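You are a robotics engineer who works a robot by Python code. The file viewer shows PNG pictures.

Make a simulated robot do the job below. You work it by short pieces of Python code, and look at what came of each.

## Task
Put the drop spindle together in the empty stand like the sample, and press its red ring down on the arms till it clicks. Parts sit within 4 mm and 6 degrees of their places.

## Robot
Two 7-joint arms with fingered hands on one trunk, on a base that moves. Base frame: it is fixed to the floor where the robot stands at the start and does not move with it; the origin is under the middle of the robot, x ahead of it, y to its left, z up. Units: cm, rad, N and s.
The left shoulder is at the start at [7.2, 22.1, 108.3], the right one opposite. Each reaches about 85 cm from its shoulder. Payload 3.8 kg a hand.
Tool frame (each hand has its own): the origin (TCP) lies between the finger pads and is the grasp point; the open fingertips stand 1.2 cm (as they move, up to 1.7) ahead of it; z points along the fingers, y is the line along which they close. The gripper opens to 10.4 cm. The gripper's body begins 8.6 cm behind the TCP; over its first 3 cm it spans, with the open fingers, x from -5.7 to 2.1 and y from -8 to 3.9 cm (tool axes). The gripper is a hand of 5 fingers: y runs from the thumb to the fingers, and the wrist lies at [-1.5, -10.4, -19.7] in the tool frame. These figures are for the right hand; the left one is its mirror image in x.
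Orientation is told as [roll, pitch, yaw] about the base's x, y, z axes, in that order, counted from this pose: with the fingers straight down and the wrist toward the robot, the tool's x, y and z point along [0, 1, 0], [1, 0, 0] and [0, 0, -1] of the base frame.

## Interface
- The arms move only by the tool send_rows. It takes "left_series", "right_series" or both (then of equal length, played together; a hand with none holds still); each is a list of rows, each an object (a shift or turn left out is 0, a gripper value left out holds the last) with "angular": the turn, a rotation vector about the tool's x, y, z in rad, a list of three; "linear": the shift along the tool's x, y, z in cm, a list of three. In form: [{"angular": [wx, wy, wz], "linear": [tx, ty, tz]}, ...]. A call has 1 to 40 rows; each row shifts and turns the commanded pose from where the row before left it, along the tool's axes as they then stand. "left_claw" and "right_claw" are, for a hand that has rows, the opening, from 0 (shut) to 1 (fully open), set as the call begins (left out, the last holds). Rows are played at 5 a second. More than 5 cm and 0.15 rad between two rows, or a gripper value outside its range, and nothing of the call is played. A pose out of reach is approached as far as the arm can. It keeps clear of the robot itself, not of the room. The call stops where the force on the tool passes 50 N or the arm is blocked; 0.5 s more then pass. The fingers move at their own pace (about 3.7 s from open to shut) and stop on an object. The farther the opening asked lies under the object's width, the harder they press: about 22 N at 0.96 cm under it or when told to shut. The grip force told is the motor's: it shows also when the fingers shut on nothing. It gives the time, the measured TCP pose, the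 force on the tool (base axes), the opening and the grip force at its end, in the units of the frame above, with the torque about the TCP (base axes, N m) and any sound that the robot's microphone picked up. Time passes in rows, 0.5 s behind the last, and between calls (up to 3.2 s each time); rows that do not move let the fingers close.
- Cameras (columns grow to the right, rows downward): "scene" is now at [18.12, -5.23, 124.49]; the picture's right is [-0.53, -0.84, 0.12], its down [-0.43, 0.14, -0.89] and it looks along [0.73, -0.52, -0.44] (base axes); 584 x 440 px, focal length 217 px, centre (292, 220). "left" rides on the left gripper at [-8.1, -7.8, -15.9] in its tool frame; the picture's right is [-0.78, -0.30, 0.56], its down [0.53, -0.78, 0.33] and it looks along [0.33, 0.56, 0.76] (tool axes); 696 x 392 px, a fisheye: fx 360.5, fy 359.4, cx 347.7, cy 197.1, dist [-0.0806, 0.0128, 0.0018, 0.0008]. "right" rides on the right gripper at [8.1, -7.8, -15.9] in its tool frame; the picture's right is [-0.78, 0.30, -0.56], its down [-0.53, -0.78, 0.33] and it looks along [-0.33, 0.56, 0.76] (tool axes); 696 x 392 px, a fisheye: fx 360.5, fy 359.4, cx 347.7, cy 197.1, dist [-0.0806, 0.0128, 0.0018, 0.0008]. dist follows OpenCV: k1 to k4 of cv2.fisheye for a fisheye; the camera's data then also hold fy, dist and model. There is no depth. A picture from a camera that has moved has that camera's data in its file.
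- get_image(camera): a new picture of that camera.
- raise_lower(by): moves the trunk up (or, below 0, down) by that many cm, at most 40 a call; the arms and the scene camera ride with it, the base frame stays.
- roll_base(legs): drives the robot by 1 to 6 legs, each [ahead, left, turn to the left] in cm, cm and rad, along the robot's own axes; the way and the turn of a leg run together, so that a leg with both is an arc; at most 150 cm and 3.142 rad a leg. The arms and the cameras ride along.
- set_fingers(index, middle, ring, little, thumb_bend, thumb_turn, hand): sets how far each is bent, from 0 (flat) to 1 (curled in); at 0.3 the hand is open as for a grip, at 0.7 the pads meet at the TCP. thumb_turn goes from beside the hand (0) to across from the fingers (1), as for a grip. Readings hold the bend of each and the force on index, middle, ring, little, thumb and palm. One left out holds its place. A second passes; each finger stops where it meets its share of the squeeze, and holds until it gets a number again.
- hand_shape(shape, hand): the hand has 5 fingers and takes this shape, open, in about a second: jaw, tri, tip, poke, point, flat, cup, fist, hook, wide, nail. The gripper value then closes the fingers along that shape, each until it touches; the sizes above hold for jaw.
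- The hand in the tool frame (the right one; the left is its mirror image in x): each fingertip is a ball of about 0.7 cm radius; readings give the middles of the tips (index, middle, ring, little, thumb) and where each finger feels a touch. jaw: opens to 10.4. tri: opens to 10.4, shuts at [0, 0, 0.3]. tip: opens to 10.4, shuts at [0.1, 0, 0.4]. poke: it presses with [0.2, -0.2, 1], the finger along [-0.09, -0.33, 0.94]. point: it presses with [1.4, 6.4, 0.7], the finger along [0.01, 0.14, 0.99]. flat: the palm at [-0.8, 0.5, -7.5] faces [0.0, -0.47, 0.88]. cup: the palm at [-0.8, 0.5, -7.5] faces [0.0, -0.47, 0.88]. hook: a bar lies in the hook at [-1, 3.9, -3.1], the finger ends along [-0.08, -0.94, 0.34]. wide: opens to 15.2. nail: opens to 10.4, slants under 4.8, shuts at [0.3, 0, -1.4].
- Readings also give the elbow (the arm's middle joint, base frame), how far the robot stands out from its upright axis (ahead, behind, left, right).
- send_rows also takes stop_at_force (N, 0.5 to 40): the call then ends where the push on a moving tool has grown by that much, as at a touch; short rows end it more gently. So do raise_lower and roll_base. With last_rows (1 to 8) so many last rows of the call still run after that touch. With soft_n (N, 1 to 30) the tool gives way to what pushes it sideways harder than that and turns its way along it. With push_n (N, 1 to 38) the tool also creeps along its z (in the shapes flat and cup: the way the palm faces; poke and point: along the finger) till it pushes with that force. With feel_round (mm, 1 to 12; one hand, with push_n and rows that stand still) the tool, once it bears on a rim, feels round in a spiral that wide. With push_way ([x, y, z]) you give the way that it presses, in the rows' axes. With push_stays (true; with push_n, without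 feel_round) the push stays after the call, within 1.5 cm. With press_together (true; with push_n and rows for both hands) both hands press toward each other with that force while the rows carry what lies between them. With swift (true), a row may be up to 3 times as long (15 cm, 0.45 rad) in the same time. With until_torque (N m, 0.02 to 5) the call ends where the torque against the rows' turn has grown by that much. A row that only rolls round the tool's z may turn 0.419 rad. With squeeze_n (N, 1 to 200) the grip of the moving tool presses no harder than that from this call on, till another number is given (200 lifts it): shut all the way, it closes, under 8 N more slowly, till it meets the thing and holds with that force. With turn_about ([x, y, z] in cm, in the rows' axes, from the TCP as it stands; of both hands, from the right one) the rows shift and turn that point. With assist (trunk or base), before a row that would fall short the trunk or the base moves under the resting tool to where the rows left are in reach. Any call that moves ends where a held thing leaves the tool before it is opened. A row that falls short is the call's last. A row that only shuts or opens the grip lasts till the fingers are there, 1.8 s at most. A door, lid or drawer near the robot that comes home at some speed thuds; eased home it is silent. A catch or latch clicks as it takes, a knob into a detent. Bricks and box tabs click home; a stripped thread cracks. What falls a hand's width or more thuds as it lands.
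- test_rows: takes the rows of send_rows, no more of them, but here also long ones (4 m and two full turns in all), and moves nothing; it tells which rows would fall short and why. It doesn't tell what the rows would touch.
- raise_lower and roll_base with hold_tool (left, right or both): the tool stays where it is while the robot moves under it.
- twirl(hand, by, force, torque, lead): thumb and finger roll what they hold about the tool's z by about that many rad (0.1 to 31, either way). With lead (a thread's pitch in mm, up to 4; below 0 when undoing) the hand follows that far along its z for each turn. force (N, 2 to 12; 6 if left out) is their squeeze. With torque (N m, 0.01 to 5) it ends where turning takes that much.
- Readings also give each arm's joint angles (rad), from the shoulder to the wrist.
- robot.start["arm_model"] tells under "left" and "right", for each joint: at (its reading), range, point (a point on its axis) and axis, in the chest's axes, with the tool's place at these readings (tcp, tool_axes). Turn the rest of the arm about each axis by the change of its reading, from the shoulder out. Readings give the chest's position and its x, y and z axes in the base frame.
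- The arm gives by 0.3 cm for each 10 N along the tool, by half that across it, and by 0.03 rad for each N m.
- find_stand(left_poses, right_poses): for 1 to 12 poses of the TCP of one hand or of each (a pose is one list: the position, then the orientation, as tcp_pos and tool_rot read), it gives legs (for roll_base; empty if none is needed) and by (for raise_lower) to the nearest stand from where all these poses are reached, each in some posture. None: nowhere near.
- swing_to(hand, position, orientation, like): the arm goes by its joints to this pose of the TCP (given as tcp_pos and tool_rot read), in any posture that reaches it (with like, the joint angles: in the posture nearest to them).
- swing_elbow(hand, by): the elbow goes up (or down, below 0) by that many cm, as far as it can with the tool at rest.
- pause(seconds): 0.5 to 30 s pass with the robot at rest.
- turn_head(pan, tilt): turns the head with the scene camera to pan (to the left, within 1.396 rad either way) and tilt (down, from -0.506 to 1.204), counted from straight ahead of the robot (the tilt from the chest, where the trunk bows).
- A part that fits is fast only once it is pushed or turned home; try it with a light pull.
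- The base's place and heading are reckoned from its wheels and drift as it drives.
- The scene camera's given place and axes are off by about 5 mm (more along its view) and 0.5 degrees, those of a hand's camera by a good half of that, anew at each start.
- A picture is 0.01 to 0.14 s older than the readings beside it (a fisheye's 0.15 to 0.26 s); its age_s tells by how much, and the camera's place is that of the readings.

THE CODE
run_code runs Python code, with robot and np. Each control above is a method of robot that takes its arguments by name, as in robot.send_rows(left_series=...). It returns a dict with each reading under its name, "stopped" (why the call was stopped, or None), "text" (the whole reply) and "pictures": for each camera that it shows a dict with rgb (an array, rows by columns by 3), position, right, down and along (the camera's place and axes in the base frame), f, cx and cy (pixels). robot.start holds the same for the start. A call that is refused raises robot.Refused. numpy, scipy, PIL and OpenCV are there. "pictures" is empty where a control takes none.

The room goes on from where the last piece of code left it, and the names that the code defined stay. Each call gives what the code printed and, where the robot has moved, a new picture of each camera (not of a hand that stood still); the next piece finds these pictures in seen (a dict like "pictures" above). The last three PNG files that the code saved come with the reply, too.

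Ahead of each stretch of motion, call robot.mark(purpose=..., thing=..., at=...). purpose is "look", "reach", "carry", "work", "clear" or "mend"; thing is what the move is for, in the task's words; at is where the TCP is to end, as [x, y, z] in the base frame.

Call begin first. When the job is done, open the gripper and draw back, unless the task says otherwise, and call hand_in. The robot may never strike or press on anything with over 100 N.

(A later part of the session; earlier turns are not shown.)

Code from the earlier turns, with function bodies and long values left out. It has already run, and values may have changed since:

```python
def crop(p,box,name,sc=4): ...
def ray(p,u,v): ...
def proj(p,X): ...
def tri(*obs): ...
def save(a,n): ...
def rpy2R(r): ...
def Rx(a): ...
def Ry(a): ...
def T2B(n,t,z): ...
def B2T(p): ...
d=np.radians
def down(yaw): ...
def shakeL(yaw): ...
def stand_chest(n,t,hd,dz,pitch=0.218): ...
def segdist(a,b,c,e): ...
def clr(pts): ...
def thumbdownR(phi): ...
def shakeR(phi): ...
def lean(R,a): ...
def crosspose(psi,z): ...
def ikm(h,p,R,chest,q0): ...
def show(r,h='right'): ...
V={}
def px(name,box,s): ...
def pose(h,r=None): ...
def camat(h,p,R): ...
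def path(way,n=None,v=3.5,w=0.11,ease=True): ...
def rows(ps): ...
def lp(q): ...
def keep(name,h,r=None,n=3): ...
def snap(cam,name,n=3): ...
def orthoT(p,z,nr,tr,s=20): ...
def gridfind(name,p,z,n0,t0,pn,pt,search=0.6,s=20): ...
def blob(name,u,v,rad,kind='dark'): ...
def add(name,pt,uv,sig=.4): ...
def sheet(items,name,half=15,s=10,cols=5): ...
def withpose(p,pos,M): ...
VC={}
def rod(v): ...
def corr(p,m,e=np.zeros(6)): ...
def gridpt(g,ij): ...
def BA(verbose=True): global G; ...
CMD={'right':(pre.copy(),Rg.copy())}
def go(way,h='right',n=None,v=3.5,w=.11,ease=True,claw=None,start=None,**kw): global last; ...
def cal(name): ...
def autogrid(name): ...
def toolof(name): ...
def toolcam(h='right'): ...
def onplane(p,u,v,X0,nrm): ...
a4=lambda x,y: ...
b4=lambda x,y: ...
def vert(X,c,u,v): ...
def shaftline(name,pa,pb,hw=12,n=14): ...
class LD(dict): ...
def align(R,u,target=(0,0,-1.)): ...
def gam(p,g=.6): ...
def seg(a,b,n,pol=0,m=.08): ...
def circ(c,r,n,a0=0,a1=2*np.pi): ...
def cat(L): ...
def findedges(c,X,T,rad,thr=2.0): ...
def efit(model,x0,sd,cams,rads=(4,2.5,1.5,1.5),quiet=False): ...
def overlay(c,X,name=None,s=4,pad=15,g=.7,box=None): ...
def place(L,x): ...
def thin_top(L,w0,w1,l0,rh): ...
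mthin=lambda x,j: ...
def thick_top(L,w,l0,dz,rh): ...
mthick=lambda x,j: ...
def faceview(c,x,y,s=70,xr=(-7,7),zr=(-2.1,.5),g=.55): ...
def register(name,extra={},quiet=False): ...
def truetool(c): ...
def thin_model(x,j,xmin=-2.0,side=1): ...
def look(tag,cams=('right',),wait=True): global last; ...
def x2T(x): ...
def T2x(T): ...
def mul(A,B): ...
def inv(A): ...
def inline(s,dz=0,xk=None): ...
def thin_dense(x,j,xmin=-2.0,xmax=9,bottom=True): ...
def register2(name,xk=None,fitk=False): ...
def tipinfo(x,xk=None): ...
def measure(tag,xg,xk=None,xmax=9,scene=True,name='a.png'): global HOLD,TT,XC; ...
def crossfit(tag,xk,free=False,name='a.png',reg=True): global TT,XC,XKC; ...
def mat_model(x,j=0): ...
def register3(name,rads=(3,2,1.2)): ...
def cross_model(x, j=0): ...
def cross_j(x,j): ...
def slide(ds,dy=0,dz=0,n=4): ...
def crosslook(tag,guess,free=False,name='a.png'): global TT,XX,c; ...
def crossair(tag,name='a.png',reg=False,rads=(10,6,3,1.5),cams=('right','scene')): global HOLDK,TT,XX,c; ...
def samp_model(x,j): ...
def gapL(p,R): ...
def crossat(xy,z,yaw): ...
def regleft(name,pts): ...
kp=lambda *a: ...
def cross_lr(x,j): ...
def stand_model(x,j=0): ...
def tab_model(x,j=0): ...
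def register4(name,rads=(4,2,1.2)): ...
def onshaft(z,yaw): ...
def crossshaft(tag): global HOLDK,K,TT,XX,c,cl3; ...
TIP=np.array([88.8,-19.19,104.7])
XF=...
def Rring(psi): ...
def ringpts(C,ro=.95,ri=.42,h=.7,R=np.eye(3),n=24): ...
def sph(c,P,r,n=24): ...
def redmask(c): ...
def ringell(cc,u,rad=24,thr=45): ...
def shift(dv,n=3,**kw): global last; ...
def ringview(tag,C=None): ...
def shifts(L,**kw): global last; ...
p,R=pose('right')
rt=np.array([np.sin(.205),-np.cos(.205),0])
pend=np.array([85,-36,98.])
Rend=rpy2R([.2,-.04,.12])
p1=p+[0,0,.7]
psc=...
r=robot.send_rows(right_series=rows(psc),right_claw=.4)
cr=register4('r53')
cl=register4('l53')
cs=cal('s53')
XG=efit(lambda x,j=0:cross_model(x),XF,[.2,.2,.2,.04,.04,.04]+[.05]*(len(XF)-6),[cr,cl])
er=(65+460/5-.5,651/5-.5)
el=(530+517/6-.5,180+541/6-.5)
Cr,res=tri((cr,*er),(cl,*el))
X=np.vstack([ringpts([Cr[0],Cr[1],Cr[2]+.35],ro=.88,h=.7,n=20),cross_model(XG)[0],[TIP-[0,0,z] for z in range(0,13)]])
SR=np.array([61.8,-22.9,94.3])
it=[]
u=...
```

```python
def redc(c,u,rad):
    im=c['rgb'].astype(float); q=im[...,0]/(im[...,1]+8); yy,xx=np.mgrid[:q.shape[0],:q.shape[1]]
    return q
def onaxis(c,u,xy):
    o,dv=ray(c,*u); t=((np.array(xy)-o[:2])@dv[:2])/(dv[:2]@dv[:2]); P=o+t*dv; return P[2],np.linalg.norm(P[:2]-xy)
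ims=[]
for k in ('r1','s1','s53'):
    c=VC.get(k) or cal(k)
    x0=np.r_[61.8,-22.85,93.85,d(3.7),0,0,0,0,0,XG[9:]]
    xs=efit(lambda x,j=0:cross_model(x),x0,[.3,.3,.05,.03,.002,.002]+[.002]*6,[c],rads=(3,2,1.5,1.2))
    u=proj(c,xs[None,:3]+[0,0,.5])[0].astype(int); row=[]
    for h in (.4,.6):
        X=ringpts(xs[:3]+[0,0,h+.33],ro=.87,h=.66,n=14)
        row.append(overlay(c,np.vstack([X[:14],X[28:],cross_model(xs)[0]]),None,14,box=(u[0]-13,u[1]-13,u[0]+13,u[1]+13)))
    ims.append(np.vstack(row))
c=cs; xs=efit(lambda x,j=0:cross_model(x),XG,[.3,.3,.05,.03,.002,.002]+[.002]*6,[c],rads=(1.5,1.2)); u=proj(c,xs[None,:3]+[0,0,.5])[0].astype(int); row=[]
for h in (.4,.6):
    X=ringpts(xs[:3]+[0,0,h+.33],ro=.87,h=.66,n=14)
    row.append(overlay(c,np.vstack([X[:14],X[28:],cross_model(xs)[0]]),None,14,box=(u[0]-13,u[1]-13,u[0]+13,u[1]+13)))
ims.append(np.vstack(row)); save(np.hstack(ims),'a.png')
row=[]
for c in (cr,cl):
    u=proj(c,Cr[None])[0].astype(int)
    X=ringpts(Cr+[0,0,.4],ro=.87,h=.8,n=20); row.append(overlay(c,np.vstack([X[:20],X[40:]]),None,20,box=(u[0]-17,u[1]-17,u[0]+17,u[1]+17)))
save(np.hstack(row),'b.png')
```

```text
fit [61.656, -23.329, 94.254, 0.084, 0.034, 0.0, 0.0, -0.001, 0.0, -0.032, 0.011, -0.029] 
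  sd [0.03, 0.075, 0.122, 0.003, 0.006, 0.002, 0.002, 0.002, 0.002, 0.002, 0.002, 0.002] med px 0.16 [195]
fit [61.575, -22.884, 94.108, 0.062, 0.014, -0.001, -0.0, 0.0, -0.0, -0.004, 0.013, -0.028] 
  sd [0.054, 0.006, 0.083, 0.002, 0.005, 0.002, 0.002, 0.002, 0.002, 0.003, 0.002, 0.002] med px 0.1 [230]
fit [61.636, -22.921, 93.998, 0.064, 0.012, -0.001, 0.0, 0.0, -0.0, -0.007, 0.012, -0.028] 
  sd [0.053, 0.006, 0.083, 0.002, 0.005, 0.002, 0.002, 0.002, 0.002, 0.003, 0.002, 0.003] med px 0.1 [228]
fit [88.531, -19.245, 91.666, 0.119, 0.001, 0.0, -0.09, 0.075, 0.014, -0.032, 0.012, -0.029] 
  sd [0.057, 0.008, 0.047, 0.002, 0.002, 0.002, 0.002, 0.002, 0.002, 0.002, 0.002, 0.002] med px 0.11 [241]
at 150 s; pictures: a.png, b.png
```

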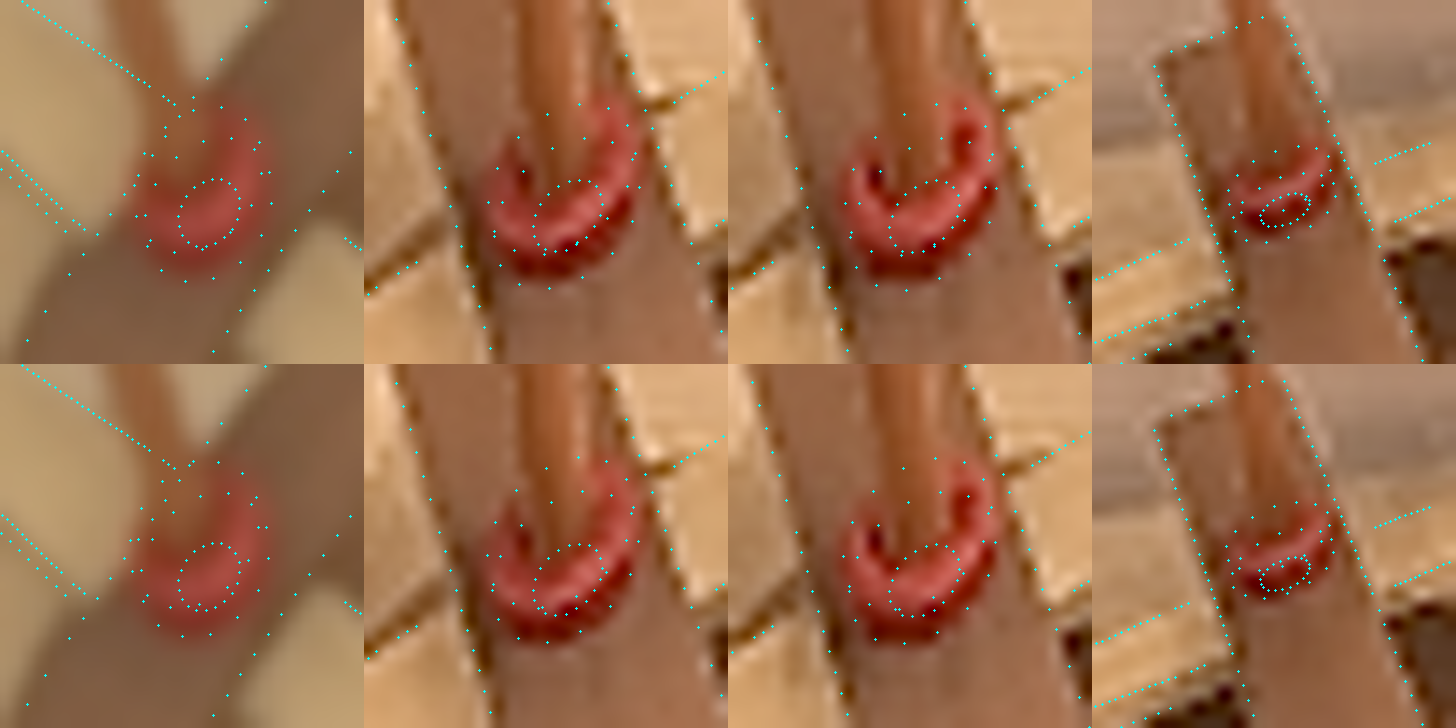

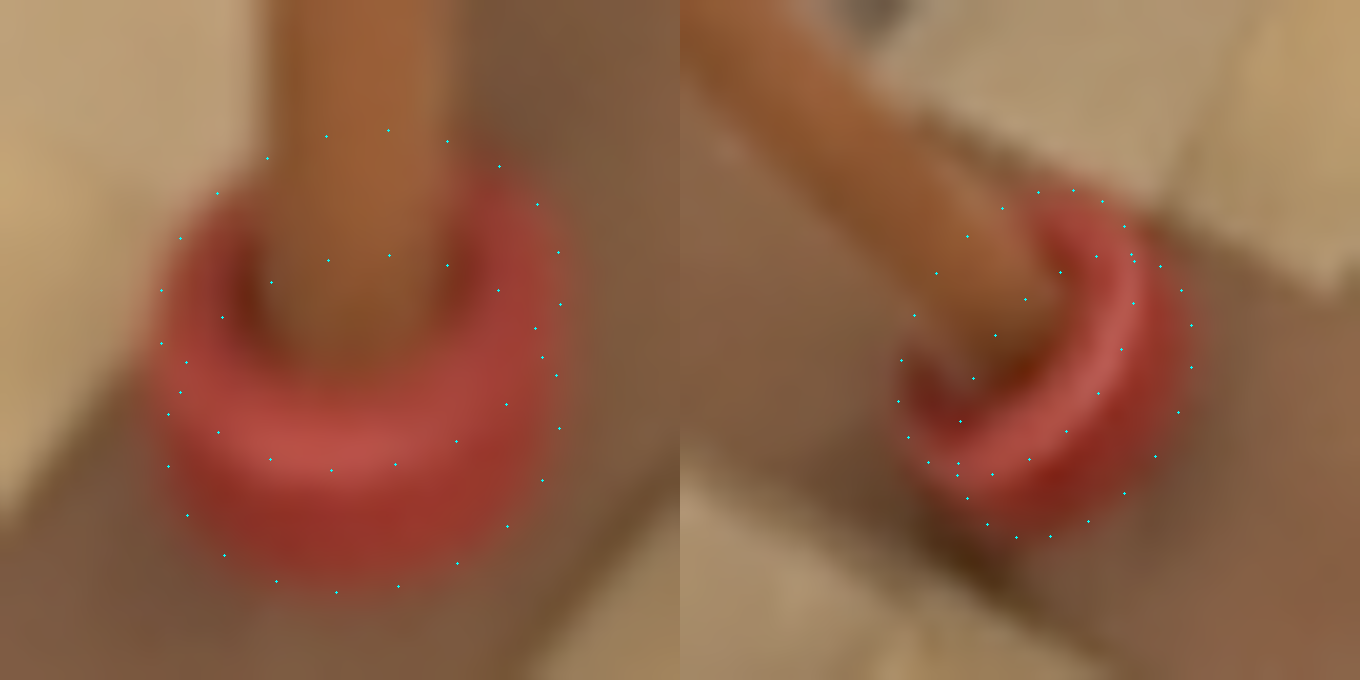

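Request:
hand_in()

```text
Handed in.
```

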